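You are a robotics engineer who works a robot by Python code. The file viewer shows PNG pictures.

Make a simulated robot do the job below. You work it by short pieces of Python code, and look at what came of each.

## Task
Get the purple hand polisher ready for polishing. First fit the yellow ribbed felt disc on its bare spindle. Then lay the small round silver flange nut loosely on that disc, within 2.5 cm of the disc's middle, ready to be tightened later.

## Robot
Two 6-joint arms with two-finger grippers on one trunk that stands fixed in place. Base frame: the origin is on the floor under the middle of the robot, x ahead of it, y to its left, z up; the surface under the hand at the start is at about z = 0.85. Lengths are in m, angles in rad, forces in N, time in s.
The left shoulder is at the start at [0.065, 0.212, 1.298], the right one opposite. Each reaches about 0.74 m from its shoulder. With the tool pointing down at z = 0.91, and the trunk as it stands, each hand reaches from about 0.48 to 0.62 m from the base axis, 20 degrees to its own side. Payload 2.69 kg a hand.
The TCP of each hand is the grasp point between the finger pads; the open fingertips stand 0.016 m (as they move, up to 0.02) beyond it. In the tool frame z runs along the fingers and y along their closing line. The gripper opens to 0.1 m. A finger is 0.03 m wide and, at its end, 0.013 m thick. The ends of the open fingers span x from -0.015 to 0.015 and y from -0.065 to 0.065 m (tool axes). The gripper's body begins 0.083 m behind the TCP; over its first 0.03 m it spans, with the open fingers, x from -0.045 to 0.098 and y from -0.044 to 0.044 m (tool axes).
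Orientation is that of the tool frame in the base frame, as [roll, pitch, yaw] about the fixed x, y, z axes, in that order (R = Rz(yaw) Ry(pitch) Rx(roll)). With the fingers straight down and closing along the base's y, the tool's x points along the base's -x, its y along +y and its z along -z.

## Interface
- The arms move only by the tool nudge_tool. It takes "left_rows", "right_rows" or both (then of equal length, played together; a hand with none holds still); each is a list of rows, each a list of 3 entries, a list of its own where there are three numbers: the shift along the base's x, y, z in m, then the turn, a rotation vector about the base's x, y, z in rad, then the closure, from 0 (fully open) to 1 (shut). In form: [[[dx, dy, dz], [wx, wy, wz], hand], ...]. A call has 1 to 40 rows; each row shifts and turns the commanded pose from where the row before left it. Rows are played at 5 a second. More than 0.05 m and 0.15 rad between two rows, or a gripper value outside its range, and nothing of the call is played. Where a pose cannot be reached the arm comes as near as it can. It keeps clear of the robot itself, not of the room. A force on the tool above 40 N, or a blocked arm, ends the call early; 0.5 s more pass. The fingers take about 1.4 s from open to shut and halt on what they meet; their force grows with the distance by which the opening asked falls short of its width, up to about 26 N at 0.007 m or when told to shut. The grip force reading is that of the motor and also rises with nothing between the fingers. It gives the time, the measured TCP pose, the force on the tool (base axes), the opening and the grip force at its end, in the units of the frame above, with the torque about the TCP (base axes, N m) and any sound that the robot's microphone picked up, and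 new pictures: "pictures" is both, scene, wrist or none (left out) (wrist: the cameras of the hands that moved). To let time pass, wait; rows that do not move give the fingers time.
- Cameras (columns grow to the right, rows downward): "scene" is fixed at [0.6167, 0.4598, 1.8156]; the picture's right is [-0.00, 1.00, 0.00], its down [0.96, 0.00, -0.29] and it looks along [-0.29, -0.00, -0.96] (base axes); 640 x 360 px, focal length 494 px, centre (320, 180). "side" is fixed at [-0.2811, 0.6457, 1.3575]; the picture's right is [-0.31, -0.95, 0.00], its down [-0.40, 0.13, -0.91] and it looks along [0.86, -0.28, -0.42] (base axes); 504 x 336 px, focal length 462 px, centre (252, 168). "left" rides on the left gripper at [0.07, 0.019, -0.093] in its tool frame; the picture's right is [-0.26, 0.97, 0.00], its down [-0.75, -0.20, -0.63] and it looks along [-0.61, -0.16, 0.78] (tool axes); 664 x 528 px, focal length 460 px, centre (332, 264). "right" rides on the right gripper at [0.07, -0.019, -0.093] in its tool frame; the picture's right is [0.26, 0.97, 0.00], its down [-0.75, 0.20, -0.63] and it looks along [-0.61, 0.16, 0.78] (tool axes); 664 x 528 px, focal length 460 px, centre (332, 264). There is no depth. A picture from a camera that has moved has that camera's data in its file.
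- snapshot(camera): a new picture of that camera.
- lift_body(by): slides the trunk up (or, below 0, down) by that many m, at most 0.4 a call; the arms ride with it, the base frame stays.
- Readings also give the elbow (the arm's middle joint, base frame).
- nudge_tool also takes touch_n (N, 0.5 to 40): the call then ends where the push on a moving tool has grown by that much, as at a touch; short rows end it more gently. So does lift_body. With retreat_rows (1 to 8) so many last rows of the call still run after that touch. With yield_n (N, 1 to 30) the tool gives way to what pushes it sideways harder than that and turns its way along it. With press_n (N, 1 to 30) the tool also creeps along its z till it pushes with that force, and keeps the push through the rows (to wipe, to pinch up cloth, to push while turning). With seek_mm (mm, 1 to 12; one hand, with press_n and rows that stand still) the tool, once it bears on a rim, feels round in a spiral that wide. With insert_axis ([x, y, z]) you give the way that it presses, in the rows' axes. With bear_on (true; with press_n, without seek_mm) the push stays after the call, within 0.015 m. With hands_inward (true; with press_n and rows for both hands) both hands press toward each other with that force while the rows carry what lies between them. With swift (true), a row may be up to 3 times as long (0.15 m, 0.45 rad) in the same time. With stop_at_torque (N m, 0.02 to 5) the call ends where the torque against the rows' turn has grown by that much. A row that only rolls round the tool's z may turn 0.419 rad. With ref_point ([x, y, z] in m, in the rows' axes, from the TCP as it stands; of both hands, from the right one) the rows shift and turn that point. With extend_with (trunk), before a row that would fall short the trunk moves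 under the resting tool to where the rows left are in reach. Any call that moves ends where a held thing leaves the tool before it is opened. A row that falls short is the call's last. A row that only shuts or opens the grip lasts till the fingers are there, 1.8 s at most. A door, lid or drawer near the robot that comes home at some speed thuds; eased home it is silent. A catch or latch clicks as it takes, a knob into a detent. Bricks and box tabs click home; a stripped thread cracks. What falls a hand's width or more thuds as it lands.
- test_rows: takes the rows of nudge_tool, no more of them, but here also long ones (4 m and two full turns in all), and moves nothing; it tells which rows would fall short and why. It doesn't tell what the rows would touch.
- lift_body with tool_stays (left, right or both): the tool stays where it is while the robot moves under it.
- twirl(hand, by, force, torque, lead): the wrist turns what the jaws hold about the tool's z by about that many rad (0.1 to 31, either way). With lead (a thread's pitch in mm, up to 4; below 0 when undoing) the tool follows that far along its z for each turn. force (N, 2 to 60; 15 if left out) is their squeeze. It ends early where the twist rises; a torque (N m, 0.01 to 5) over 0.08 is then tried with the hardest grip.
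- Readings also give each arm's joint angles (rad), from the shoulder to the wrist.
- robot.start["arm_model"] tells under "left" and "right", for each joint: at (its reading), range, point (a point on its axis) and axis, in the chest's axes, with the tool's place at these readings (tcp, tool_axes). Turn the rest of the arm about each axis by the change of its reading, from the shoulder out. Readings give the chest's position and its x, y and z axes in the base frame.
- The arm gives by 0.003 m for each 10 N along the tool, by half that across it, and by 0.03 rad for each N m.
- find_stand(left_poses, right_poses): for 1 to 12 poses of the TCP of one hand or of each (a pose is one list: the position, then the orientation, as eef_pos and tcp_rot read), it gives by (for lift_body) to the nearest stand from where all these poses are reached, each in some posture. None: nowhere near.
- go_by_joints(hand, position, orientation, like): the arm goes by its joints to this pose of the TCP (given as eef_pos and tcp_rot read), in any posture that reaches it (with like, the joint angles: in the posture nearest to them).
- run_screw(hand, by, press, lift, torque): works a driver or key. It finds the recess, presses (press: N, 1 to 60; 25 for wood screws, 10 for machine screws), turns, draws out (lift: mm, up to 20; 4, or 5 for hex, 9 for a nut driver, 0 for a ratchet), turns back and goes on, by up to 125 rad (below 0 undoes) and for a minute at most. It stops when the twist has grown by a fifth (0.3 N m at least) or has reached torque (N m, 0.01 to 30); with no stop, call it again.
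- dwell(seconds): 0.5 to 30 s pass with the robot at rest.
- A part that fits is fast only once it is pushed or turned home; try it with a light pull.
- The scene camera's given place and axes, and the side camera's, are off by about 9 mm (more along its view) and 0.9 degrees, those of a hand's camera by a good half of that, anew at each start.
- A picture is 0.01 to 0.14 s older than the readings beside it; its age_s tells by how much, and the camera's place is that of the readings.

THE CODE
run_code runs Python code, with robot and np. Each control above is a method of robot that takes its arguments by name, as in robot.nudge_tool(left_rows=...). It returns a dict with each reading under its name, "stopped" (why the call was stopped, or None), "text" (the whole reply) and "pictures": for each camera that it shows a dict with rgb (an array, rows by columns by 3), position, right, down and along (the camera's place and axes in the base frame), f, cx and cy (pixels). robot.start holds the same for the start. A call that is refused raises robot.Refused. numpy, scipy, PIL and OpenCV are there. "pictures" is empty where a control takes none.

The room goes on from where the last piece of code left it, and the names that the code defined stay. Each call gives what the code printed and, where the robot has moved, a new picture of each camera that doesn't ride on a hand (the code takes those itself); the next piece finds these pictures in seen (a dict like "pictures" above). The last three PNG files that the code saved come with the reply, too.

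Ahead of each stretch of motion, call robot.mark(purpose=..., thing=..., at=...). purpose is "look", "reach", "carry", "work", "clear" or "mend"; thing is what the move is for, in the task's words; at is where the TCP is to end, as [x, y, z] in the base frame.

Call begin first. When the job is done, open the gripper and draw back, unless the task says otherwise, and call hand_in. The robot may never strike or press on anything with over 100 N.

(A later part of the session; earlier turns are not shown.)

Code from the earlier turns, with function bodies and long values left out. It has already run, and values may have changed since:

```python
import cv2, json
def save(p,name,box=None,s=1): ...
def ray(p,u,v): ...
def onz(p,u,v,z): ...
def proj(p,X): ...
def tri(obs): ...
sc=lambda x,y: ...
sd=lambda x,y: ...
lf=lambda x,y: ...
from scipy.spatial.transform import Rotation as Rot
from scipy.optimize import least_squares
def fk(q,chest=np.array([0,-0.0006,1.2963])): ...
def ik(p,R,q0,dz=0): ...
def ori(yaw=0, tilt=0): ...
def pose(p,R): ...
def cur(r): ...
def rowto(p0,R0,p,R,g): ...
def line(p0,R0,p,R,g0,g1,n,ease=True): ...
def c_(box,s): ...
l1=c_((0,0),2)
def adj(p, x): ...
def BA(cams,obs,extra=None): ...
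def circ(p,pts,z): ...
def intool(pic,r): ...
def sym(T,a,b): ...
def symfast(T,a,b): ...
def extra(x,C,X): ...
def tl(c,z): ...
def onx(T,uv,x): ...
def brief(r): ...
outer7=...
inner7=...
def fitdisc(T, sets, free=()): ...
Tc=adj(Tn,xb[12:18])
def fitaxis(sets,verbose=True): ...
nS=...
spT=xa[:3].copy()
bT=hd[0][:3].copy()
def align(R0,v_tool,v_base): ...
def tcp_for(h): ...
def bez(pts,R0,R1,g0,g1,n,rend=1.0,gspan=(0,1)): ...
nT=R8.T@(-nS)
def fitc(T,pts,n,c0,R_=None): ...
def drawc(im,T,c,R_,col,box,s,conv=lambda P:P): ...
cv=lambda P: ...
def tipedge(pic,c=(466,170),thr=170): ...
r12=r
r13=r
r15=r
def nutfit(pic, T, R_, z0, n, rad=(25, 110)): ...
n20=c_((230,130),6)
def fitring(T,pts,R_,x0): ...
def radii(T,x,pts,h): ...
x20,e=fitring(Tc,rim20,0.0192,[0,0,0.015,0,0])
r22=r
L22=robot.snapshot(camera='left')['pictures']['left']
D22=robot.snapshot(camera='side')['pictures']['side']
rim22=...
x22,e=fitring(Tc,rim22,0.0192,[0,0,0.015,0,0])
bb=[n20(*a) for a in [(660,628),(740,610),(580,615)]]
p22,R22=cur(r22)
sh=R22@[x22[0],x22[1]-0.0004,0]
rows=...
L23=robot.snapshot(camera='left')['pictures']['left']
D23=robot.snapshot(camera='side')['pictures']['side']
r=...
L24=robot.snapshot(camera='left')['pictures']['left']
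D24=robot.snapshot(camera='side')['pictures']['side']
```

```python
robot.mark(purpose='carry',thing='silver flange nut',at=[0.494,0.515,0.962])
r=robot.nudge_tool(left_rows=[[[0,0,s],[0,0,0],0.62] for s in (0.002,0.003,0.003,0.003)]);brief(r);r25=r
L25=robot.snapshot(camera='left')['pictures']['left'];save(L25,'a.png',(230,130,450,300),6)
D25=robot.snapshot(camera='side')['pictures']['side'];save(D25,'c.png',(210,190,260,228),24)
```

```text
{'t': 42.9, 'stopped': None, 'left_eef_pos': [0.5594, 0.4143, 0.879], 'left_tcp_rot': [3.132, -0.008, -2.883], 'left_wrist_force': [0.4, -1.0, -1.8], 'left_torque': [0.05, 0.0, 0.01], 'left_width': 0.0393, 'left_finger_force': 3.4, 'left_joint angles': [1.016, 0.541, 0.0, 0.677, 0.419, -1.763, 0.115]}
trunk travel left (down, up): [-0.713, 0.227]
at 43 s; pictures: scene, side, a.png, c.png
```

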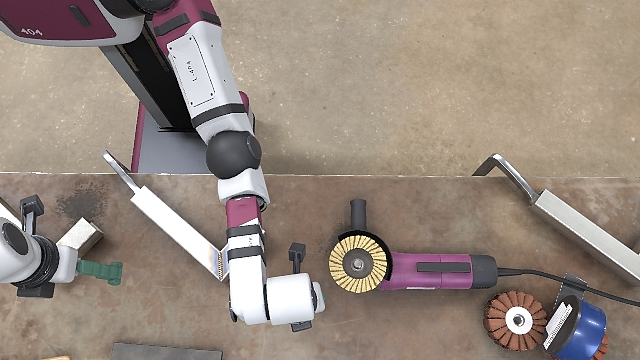

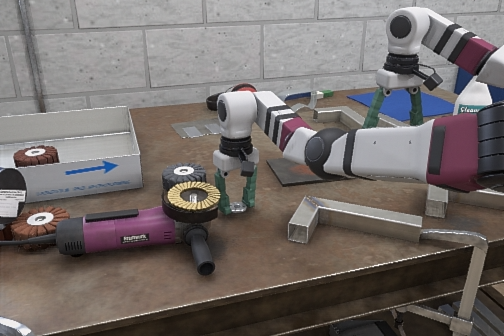

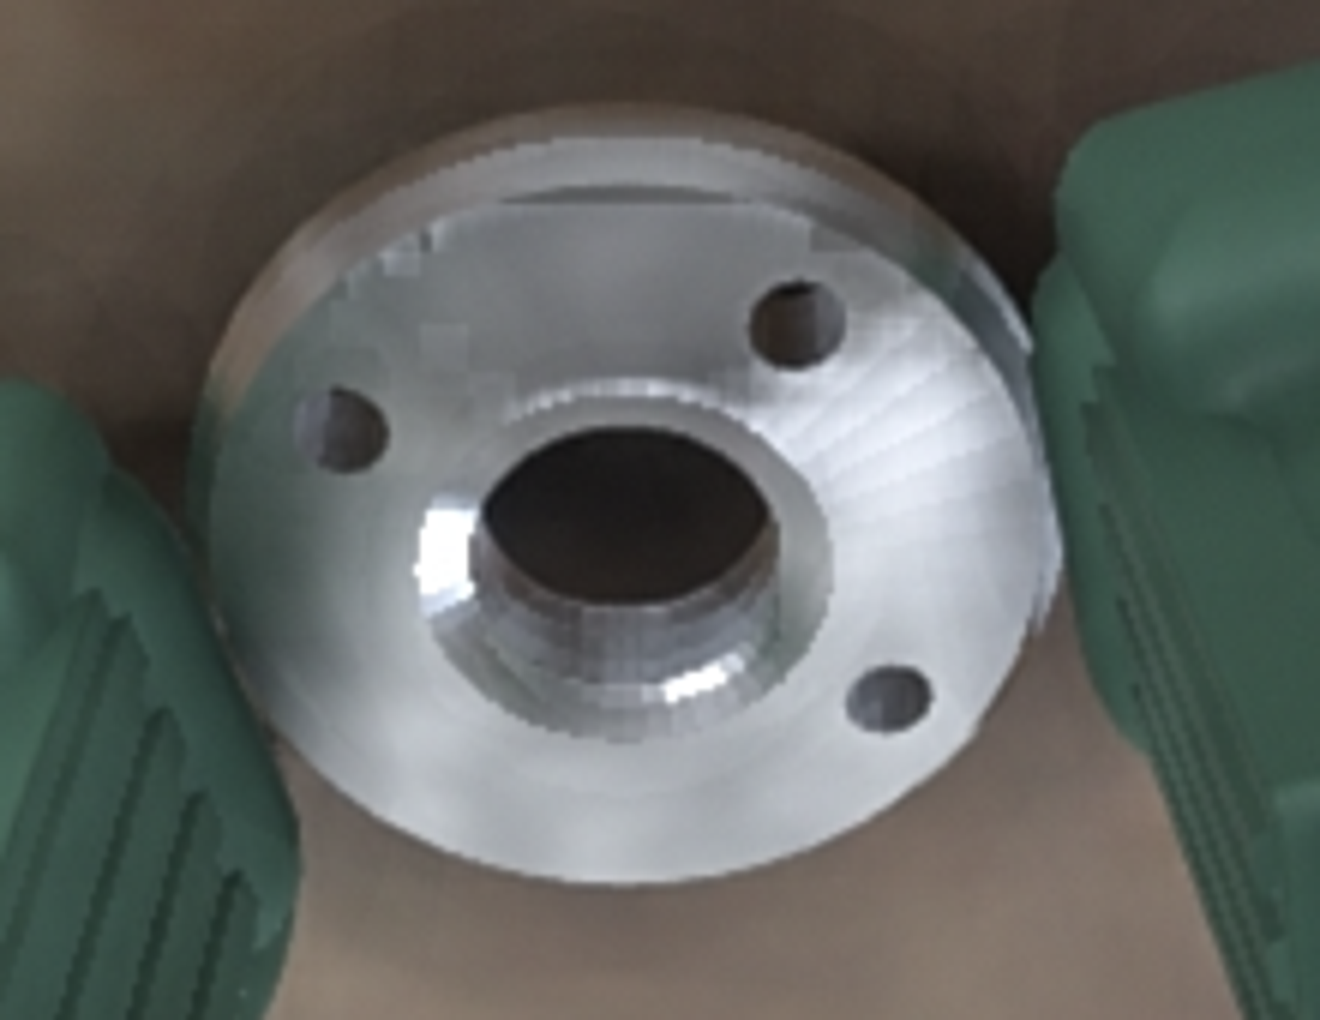

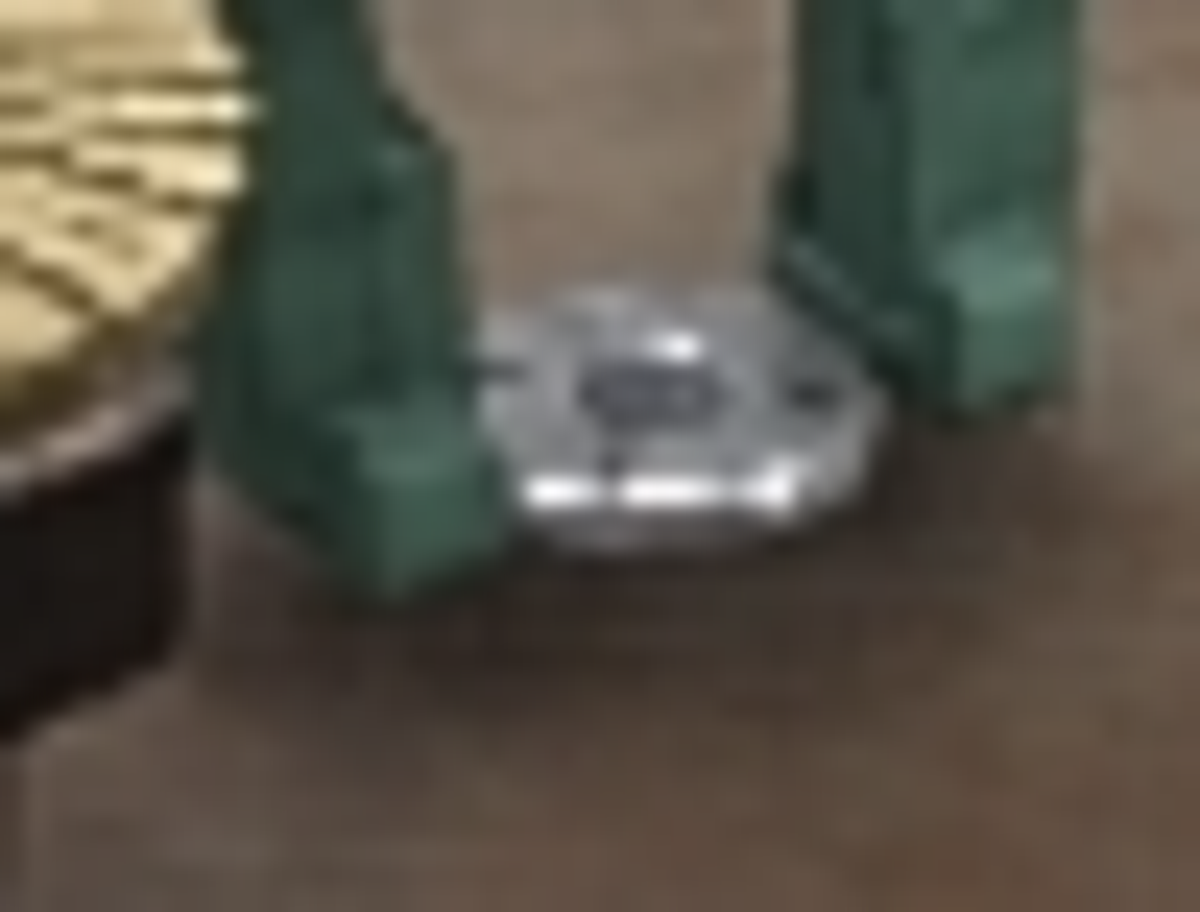

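```python
r=robot.lift_body(by=0.09,touch_n=10);brief(r);r26=r
L26=robot.snapshot(camera='left')['pictures']['left'];save(L26,'a.png',(230,130,450,300),6)
save(L26,'b.png',None,2)
```

```text
{'t': 49.2, 'stopped': None, 'left_eef_pos': [0.5611, 0.4153, 0.9693], 'left_tcp_rot': [3.133, -0.005, -2.884], 'left_wrist_force': [-0.5, -0.4, -0.3], 'left_torque': [0.01, 0.0, -0.02], 'left_width': 0.0393, 'left_finger_force': 3.2, 'left_joint angles': [1.018, 0.543, 0.0, 0.675, 0.419, -1.761, 0.115]}
trunk travel left (down, up): [-0.803, 0.137]
at 49 s; pictures: scene, side, a.png, b.png
```

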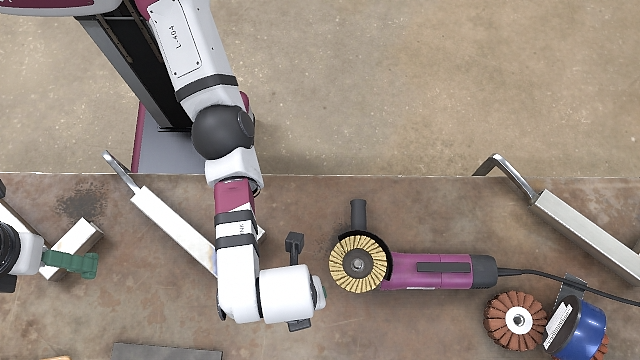

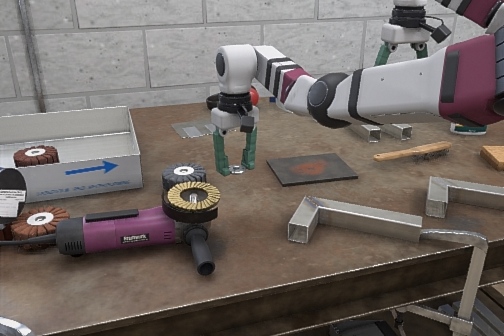

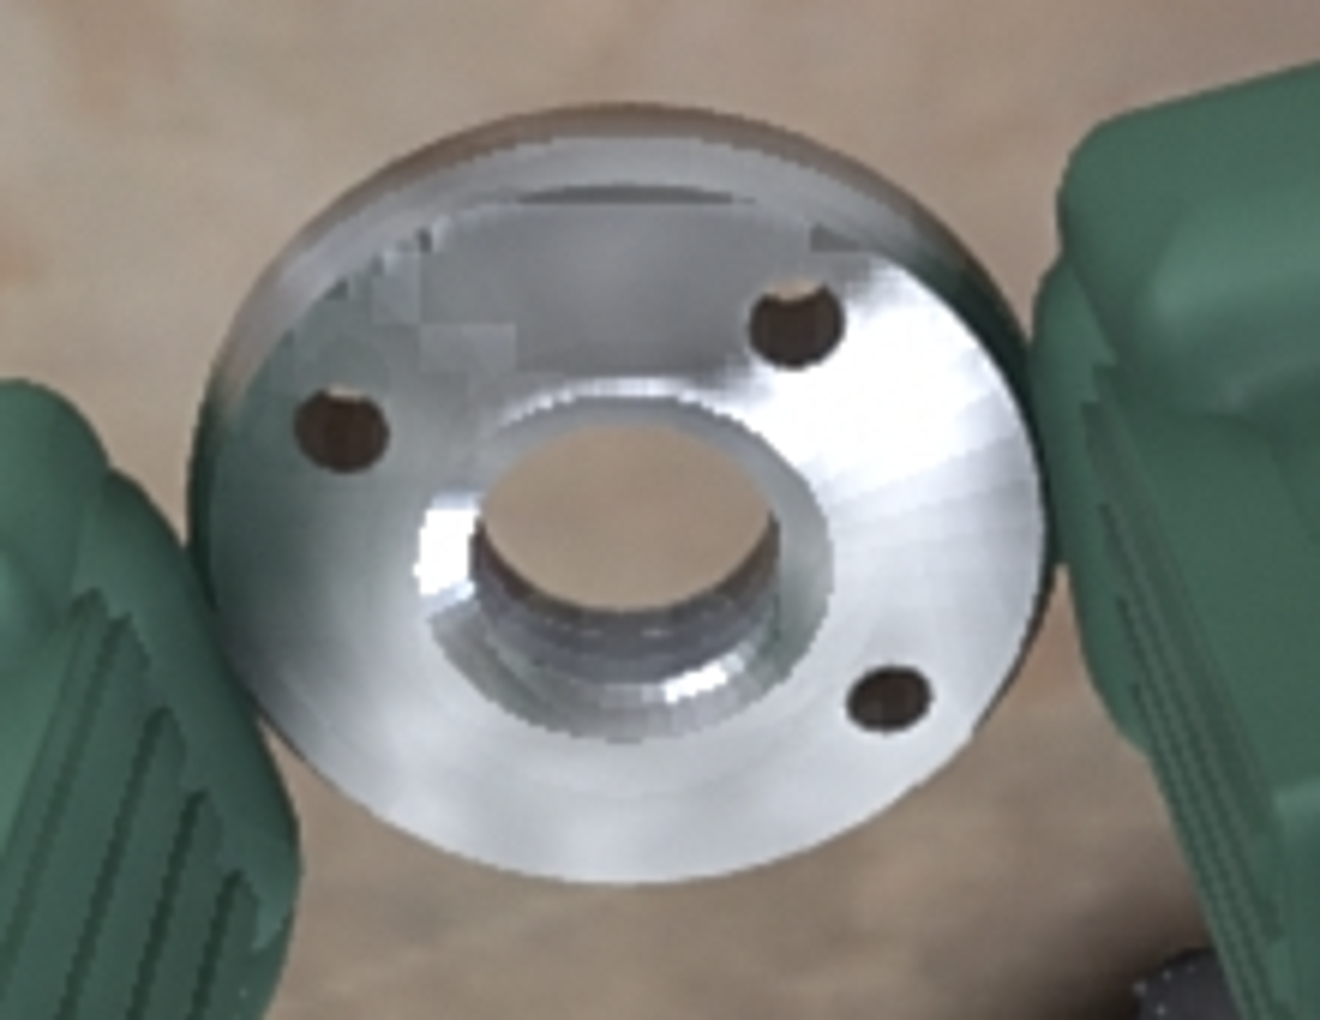

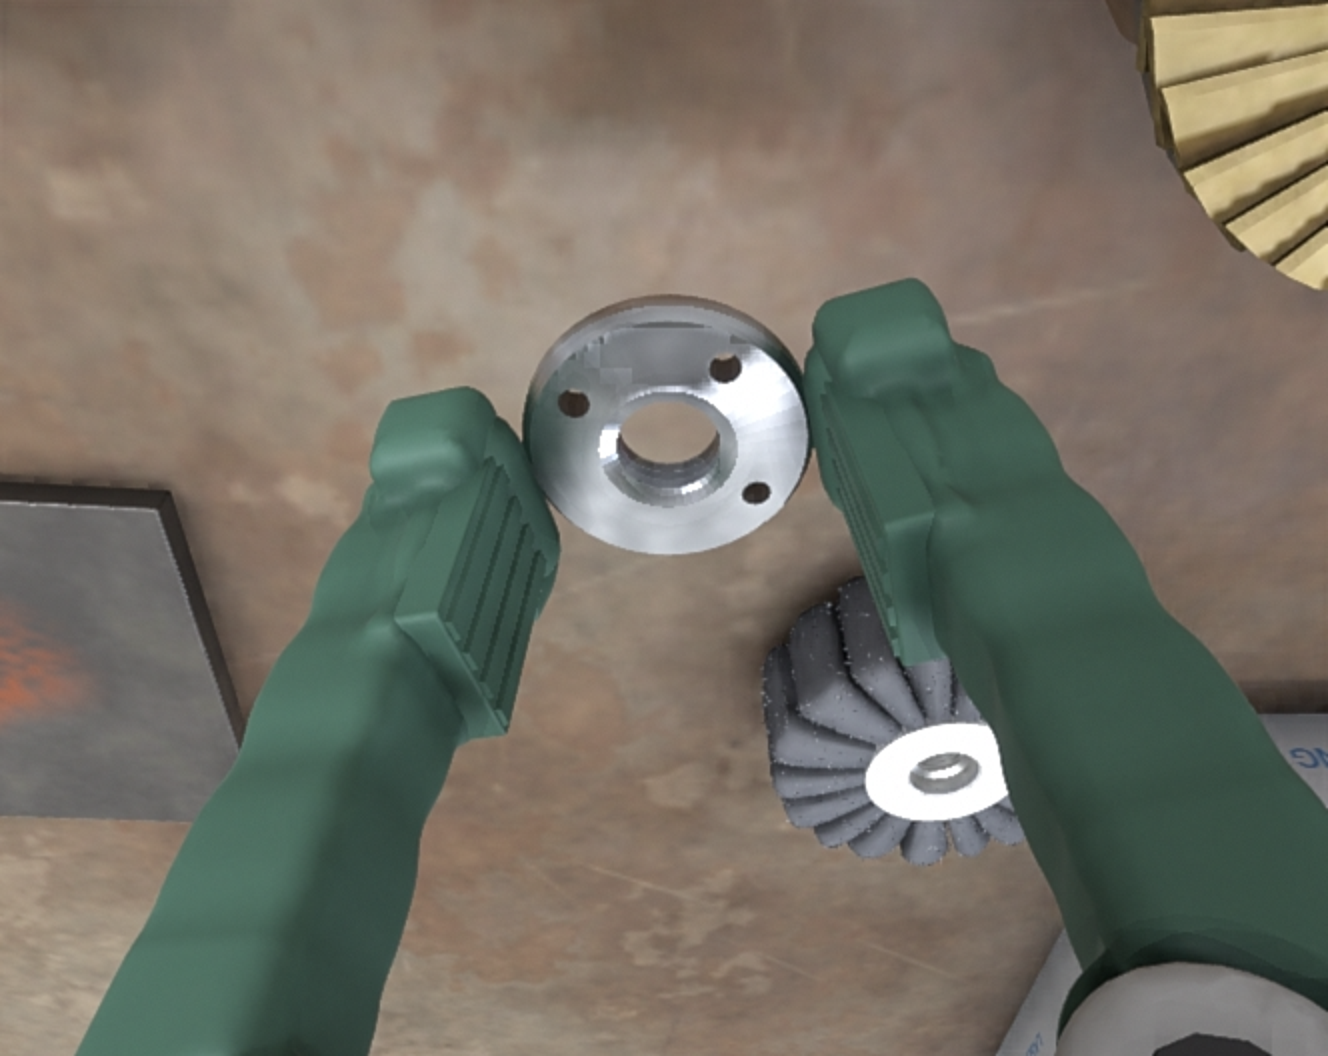

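```python
rim26=[n20(*a) for a in [(630,184),(800,218),(940,305),(1025,430),(1043,540),(1000,690),(890,808),(760,868),(625,885),(460,858),(310,772),(225,640),(210,540),(250,400),(370,260),(500,203)]]
x26,e=fitring(Tc,rim26,0.0192,[0,0,0.015,0,0]);print(np.round(x26,4),e)
nN=Rot.from_rotvec([x26[3],x26[4],0]).apply([0,0,1.])
bb=[n20(*a) for a in [(625,611),(720,588),(530,585),(765,535),(487,525)]]
for h in (0.005,0.006,0.007):print('bore bottom',h,radii(Tc,x26,bb,h),'rim bottom',radii(Tc,x26,[n20(*a) for a in [(625,101),(800,133),(450,130)]],h))
tips=[cur(q)[0]+cur(q)[1]@(bT-0.0128*nT) for q in (r12,r13,r15)];print(np.round(tips,4),spT)
sp2=(np.mean(tips,0)*2+spT)/3
p_c,R_c=cur(r)
Rp=align(ori(15,0),np.array([0,0,1.]),-nS)
nb=x26[:3]+0.0057*nN
pp=sp2+0.0045*nS-Rp@nb
rows,Pp,RR=bez([p_c,p_c+[-0.005,0.01,0.017],pp+[0.01,-0.018,0.022],pp],R_c,Rp,0.62,0.62,11,0.85)
for p,R in zip(Pp,RR):
    b=p+R@nb;print(np.round(p,3),'nut bottom above disc plane',round((b-sp2)@nS,4),'dist',round(np.linalg.norm((b-sp2)[:2]),3))
t=robot.test_rows(left_rows=rows+[[list(map(float,-0.008*nS)),[0,0,0],0.62]])['text'];print(t)
if t.startswith('every'):
    robot.mark(purpose='carry',thing='silver flange nut',at=list(map(float,pp-0.0045*nS)))
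    r=robot.nudge_tool(left_rows=rows);brief(r);r27=r
    L27=robot.snapshot(camera='left')['pictures']['left'];save(L27,'a.png',(230,130,450,300),6);save(L27,'b.png',None,2)
    D27=robot.snapshot(camera='side')['pictures']['side'];save(D27,'c.png',(155,160,235,220),16)
```

```text
[ 0.0002 -0.0007  0.0139  0.0119 -0.003 ] 0.09894901674989622
bore bottom 0.005 [5.7 6.4 6.2 6.9 6.6] rim bottom [20.8 20.7 20.9]
bore bottom 0.006 [6.4 6.9 6.7 7.1 6.8] rim bottom [20.3 20.3 20.5]
bore bottom 0.007 [7.1 7.5 7.2 7.4 7. ] rim bottom [19.9 19.9 20.1]
[[0.4945 0.5166 0.9451]
 [0.4945 0.5164 0.945 ]
 [0.4946 0.5169 0.9445]] [0.49503105 0.51572599 0.94190062]
[0.561 0.415 0.969] nut bottom above disc plane 0.005 dist 0.121
[0.559 0.419 0.973] nut bottom above disc plane 0.0087 dist 0.117
[0.554 0.426 0.977] nut bottom above disc plane 0.0126 dist 0.109
[0.548 0.435 0.98 ] nut bottom above disc plane 0.0158 dist 0.097
[0.54  0.447 0.982] nut bottom above disc plane 0.018 dist 0.084
[0.531 0.459 0.983] nut bottom above disc plane 0.0191 dist 0.068
[0.522 0.472 0.983] nut bottom above disc plane 0.0192 dist 0.053
[0.513 0.484 0.982] nut bottom above disc plane 0.018 dist 0.038
[0.506 0.496 0.979] nut bottom above disc plane 0.0157 dist 0.024
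[0.499 0.505 0.976] nut bottom above disc plane 0.0122 dist 0.012
[0.495 0.512 0.971] nut bottom above disc plane 0.0081 dist 0.004
[0.493 0.516 0.968] nut bottom above disc plane 0.0045 dist 0.0
every row is in reach
{'t': 51.9, 'stopped': None, 'left_eef_pos': [0.4922, 0.5162, 0.969], 'left_tcp_rot': [3.123, 0.093, -2.876], 'left_wrist_force': [0.5, 0.1, -0.6], 'left_torque': [0.0, -0.01, -0.01], 'left_width': 0.0393, 'left_finger_force': 3.9, 'left_joint angles': [0.663, 0.819, 0.0, 1.119, 0.691, -1.794, 0.117]}
trunk travel left (down, up): [-0.803, 0.137]
at 52 s; pictures: scene, side, a.png, b.png, c.png
```

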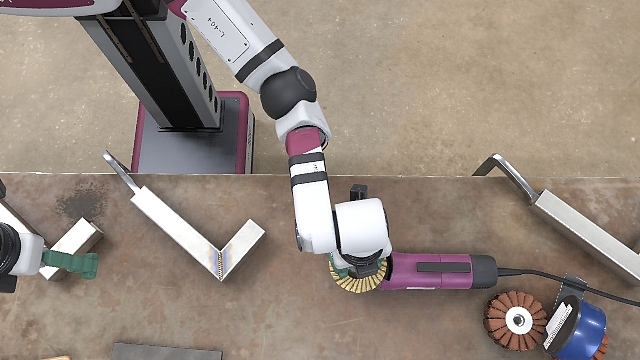

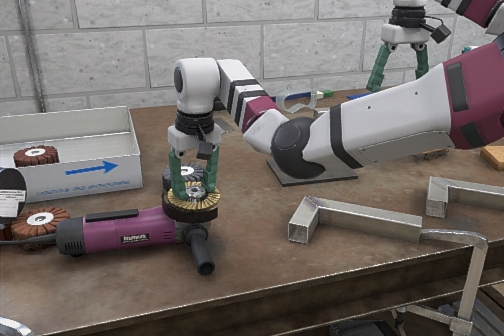

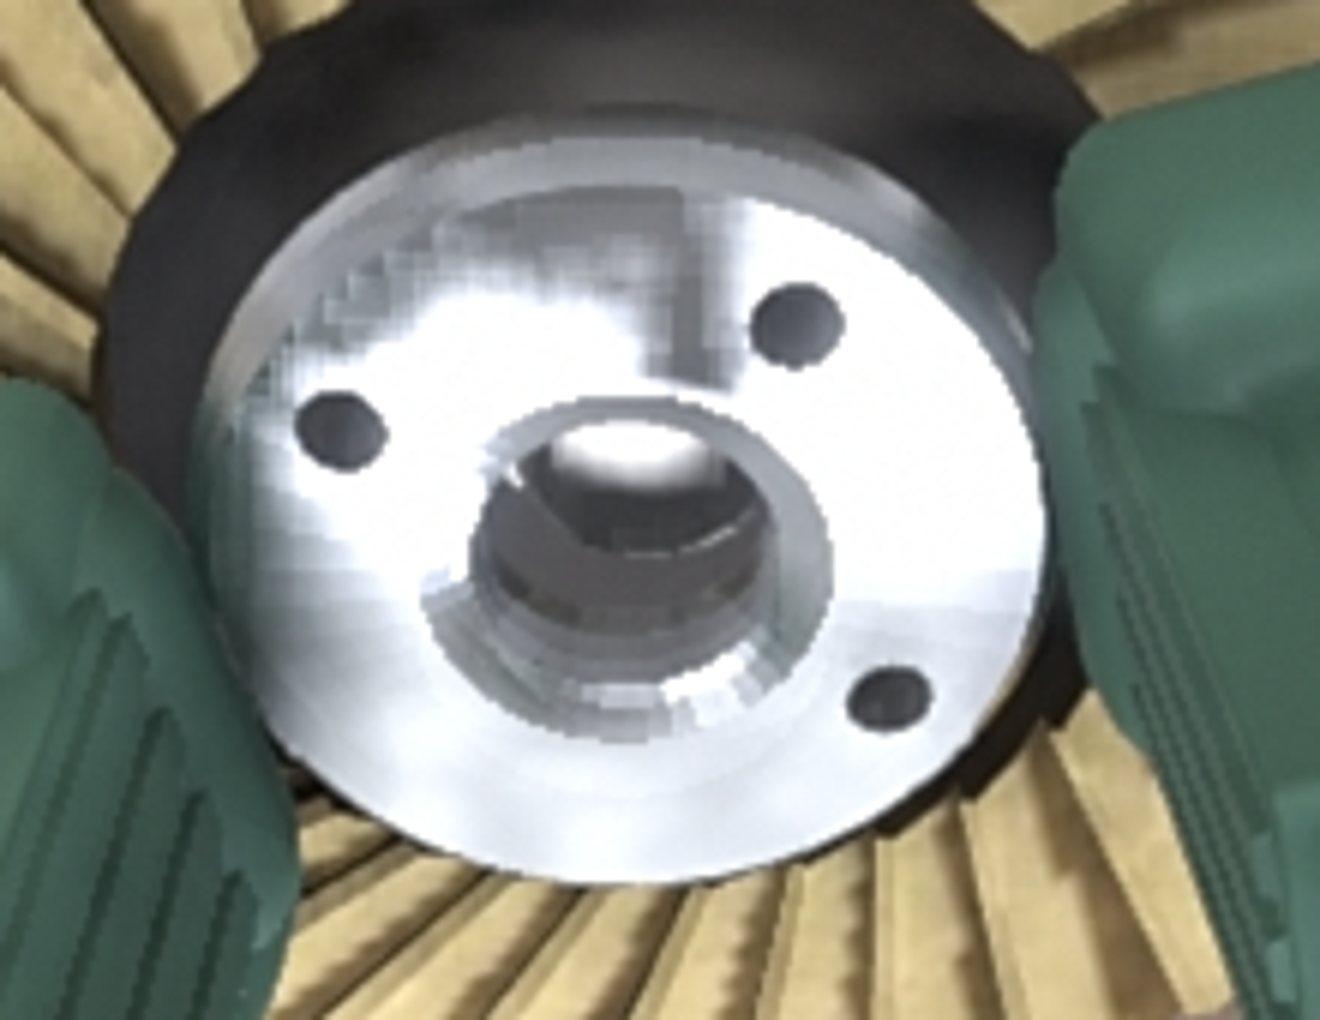

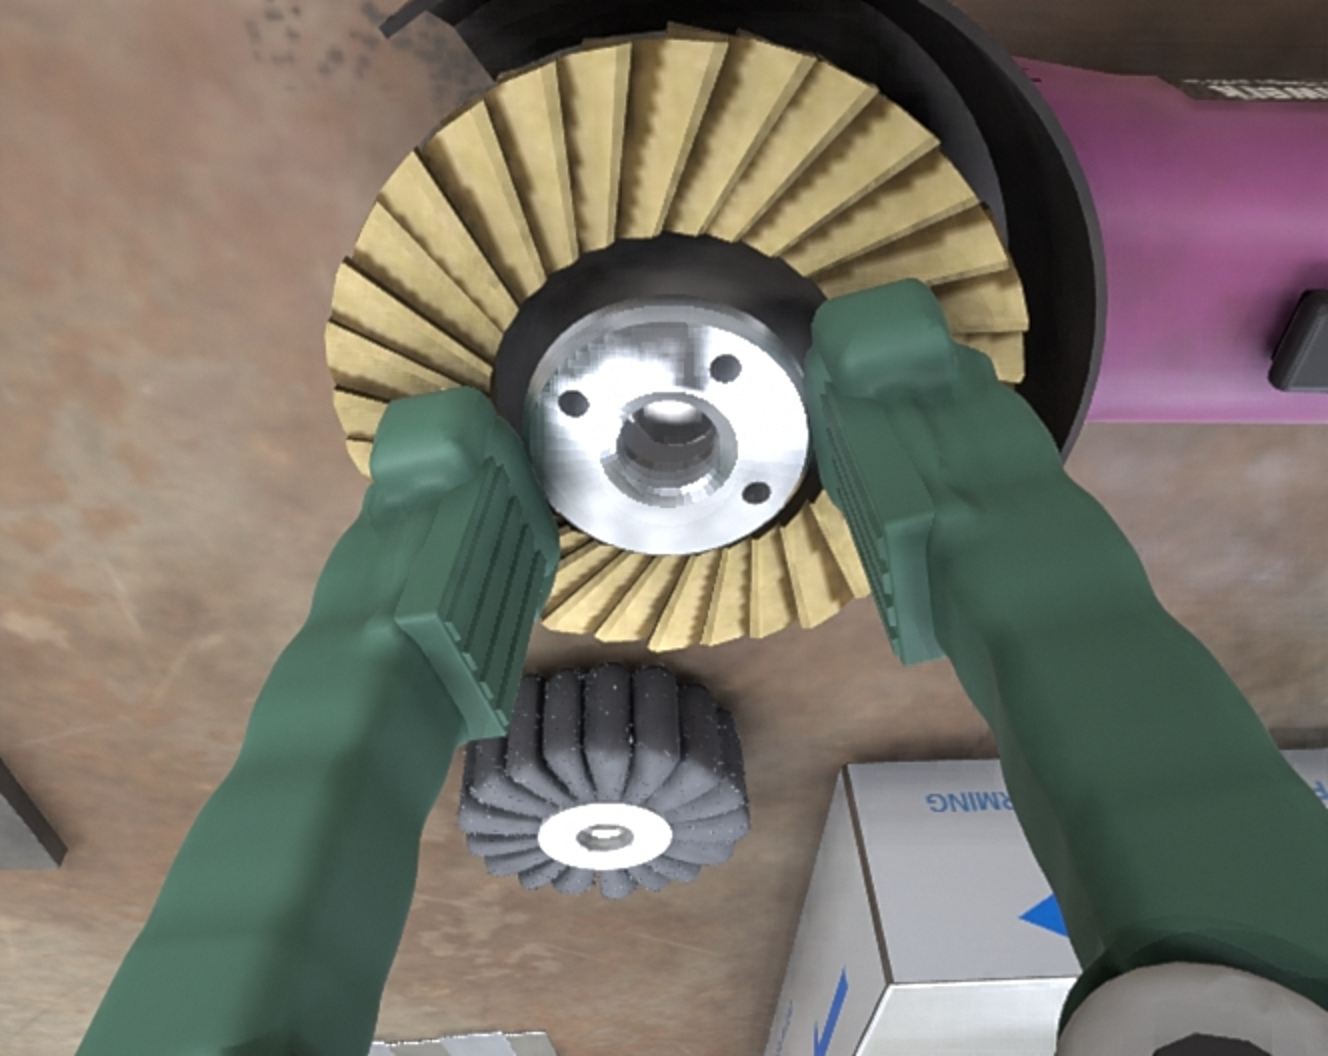

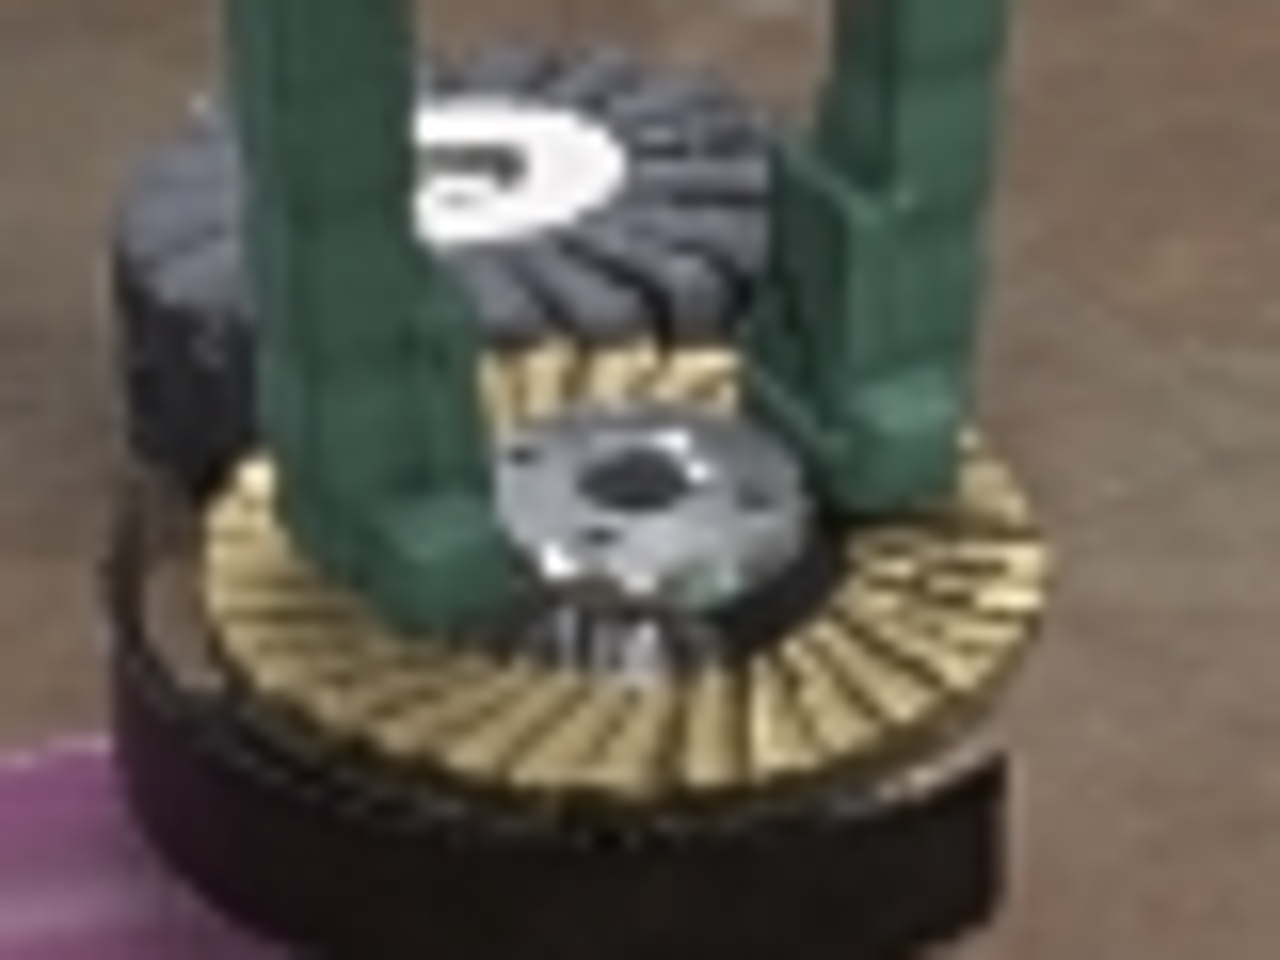

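```python
save(L27,'a.png',(150,0,530,340),4)
outer27=[l1(*a) for a in [(631,43),(556,62),(484,101),(415,152),(381,194),(344,259),(327,321),(333,388),(346,437),(541,627),(595,639),(649,649),(702,645),(751,638),(803,628),(854,598),(1023,381),(1028,329),(1008,266),(982,205),(939,143),(877,88),(816,57),(727,41)]]
inner27=[l1(*a) for a in [(504,335),(520,306),(548,277),(580,254),(616,240),(666,231),(703,235),(738,241),(772,256),(803,275)]]+[n20(*a) for a in [(1050,733),(965,800),(885,838),(800,865),(92,400),(100,320)]]
p27,R27=cur(r27);nT2=R27.T@(-nS);print(nT2)
def fitdisc2(T,sets,x0):
    def f(x):
        n=Rot.from_rotvec([x[3],x[4],0]).apply([0,0,1.]);res=[]
        for pts,R_,h in sets:
            c=x[:3]+h*n
            for a in pts:
                o,d=ray(T,*a);P=o+d*((c-o)@n)/(d@n);res.append(np.linalg.norm(P-c)-R_)
        return np.array(res)*1e3
    s=least_squares(f,x0,x_scale=0.01);return np.round(s.x,4),round(np.std(s.fun),2)
print('disc top',fitdisc2(Tc,[(outer27,0.0498,0),(inner27,0.0275,0)],[0,0,0.025,0,0]))
print('calib on held',fitdisc2(Tc,[(outer7,0.0498,0),(inner7,0.0275,0)],[0,0.037,0.012,0,0]),bT)
tipfar=[n20(*a) for a in [(515,478),(545,520),(585,546),(640,555),(700,548),(745,525),(765,500)]]
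for z in (0.022,0.024,0.026):
    c0=x26[:3]+(z-x26[2])*nT2
    print(z,fitc(Tc,tipfar,nT2,c0),fitc(Tc,tipfar,nT2,c0,0.0061),fitc(Tc,tipfar,nT2,c0,0.007))
```

```text
[0.00122308 0.00383325 0.99999191]
disc top (array([-0.0007,  0.0004,  0.024 ,  0.0135,  0.0136]), np.float64(0.37))
calib on held (array([-0.0012,  0.0373,  0.0122,  0.0164, -0.0138]), np.float64(0.32)) [-0.0013  0.0371  0.0256]
0.022 (array([ 0.0018,  0.0015, -0.    ]), np.float64(0.0068), np.float64(0.065)) (array([ 0.0009,  0.0012, -0.    ]), 0.0061, np.float64(0.219)) (array([ 0.002 ,  0.0016, -0.    ]), 0.007, np.float64(0.087))
0.024 (array([ 0.0006,  0.0012, -0.    ]), np.float64(0.0069), np.float64(0.066)) (array([-0.0004,  0.0009, -0.    ]), 0.0061, np.float64(0.258)) (array([ 0.0007,  0.0012, -0.    ]), 0.007, np.float64(0.071))
0.026 (array([-0.0006,  0.0009, -0.    ]), np.float64(0.007), np.float64(0.068)) (array([-0.0017,  0.0005,  0.    ]), 0.0061, np.float64(0.297)) (array([-0.0006,  0.0009, -0.    ]), 0.007, np.float64(0.068))
at 52 s; pictures: a.png
```

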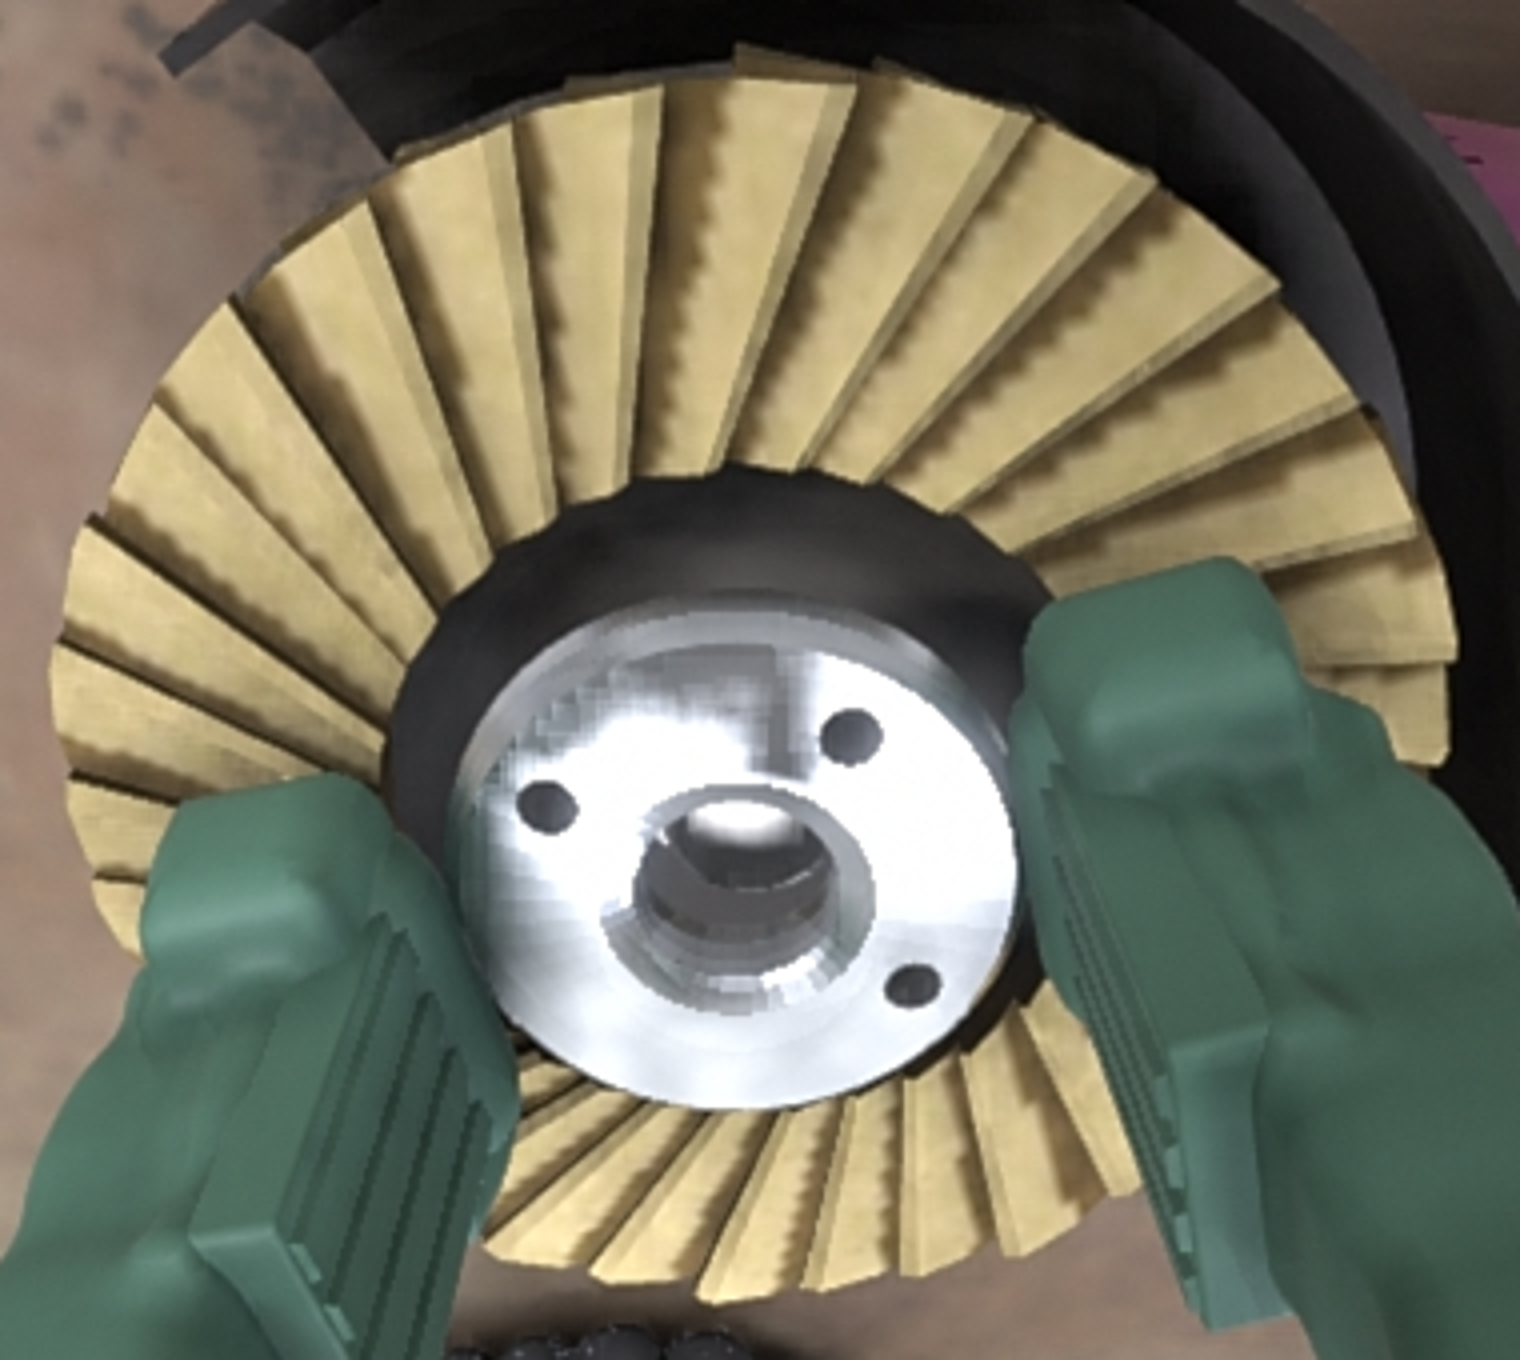

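```python
corr=R27@np.array([-0.0007,0.0010,0])
r=robot.nudge_tool(left_rows=[[list(map(float,corr-0.0008*nS)),[0,0,0],0.62],[list(map(float,-0.001*nS)),[0,0,0],0.62],[[0,0,0],[0,0,0],0.62]],touch_n=2.5);brief(r);r28=r
L28=robot.snapshot(camera='left')['pictures']['left'];save(L28,'a.png',(230,130,450,300),6)
# track the flap corners from the last picture
def track(A,B,pts):
    ga=cv2.cvtColor(A['rgb'],cv2.COLOR_RGB2GRAY);gb=cv2.cvtColor(B['rgb'],cv2.COLOR_RGB2GRAY)
    p0=(np.array(pts,np.float32)-0.5).reshape(-1,1,2)
    p1,st,er=cv2.calcOpticalFlowPyrLK(ga,gb,p0,None,winSize=(13,13),maxLevel=2)
    return p1.reshape(-1,2)+0.5,er.ravel()
# disc-fixed points: flap corners well clear of fingers and nut
ptsD=[l1(*a) for a in [(631,43),(556,62),(484,101),(415,152),(381,194),(344,259),(327,321),(595,639),(649,649),(702,645),(751,638),(803,628),(1028,329),(1008,266),(982,205),(939,143),(877,88),(816,57),(520,306),(548,277),(580,254),(616,240),(666,231),(703,235),(738,241),(772,256)]]
d27=np.array([-0.0007,0.0004,0.024])
PD=[]
for a in ptsD:
    o,d=ray(Tc,*a);PD.append(o+d*((d27-o)@nT2)/(d@nT2))
PD=np.array(PD)
def discshift(pic):
    q,er=track(L27,pic,ptsD)
    f=lambda x:np.concatenate([proj(Tc,P+x)-uv for P,uv in zip(PD,q)])
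    s=least_squares(f,np.zeros(3),loss='soft_l1',f_scale=0.4,x_scale=0.001)
    return np.round(s.x,5),round(np.median(np.abs(s.fun)),2)
sh,e=discshift(L28);print('disc shift in tool',sh,e,'offset now',np.array([-0.0007,0.001,0.003])+sh)
```

```text
{'t': 52.7, 'stopped': None, 'left_eef_pos': [0.4927, 0.5172, 0.9681], 'left_tcp_rot': [3.123, 0.093, -2.876], 'left_wrist_force': [0.1, 0.1, -0.2], 'left_torque': [-0.03, 0.03, 0.01], 'left_width': 0.0393, 'left_finger_force': 3.6, 'left_joint angles': [0.67, 0.815, 0.0, 1.098, 0.686, -1.784, 0.106]}
trunk travel left (down, up): [-0.803, 0.137]
disc shift in tool [ 0.00118 -0.00061 -0.00216] 0.08 offset now [0.00048 0.00039 0.00084]
at 53 s; pictures: scene, side, a.png
```

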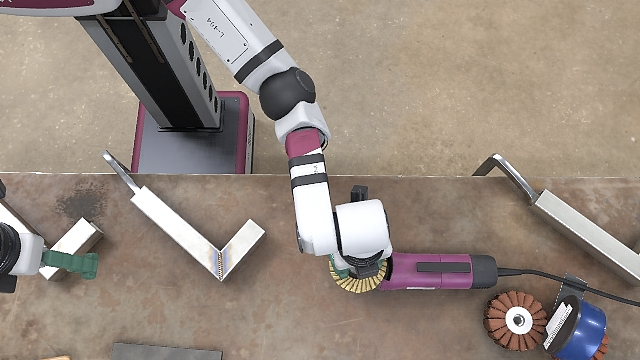

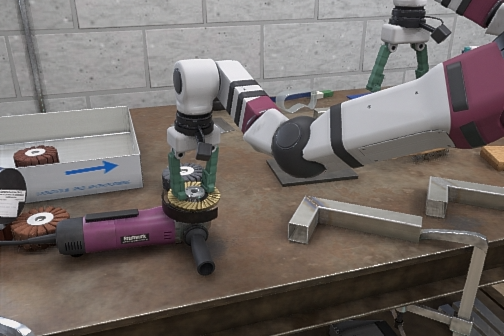

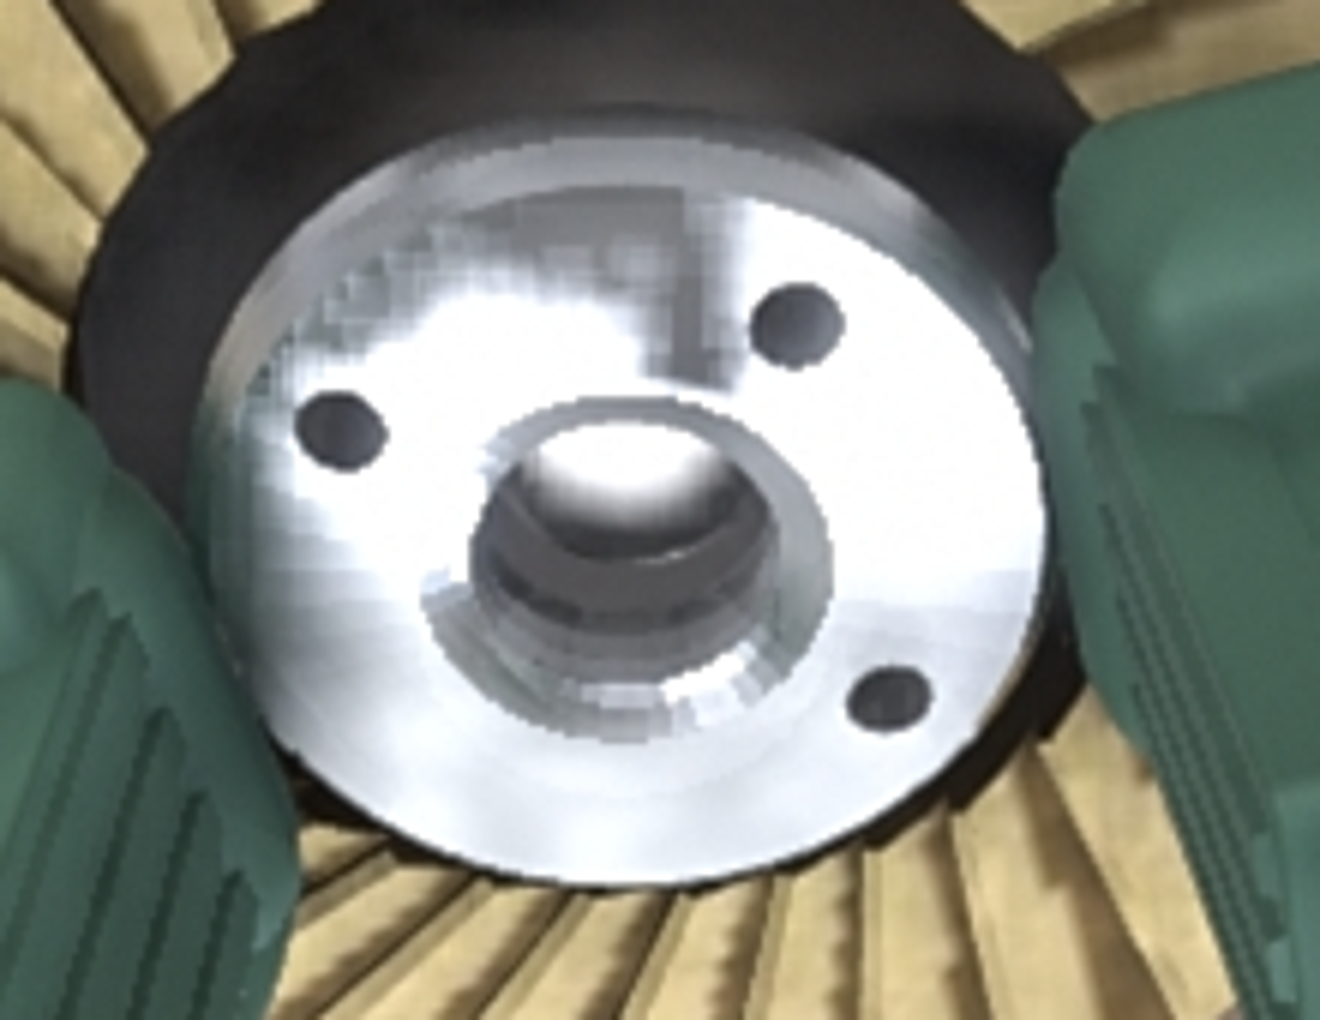

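```python
corr=R27@np.array([0.0004,0.0004,0])
rows=[[list(map(float,corr-0.0005*nS)),[0,0,0],0.62]]+[[list(map(float,-0.0006*nS)),[0,0,0],0.62]]*7
r=robot.nudge_tool(left_rows=rows,touch_n=2);brief(r);r29=r
L29=robot.snapshot(camera='left')['pictures']['left'];save(L29,'a.png',(230,130,450,300),6)
sh,e=discshift(L29);print('disc shift in tool',sh,e,'offset now',np.array([-0.0007,0.001,0.003])+sh)
D29=robot.snapshot(camera='side')['pictures']['side'];save(D29,'c.png',(155,160,235,220),16)
```

```text
{'t': 54.2, 'stopped': "stopped in row 5 (left hand): the force on the tool changed by as much as was asked; the commanded pose now lies on the row's line, as far along as the tool got", 'left_eef_pos': [0.4924, 0.5167, 0.9654], 'left_tcp_rot': [3.123, 0.091, -2.876], 'left_wrist_force': [0.7, -0.5, 1.2], 'left_torque': [0.03, 0.02, 0.05], 'left_width': 0.0393, 'left_finger_force': 3.2, 'left_joint angles': [0.672, 0.812, 0.0, 1.089, 0.681, -1.778, 0.103]}
trunk travel left (down, up): [-0.803, 0.137]
stopped in row 5 (left hand): the force on the tool changed by as much as was asked; the commanded pose now lies on the row's line, as far along as the tool got
disc shift in tool [ 0.00118 -0.00049 -0.00331] 0.06 offset now [ 0.00048  0.00051 -0.00031]
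at 54 s; pictures: scene, side, a.png, c.png
```

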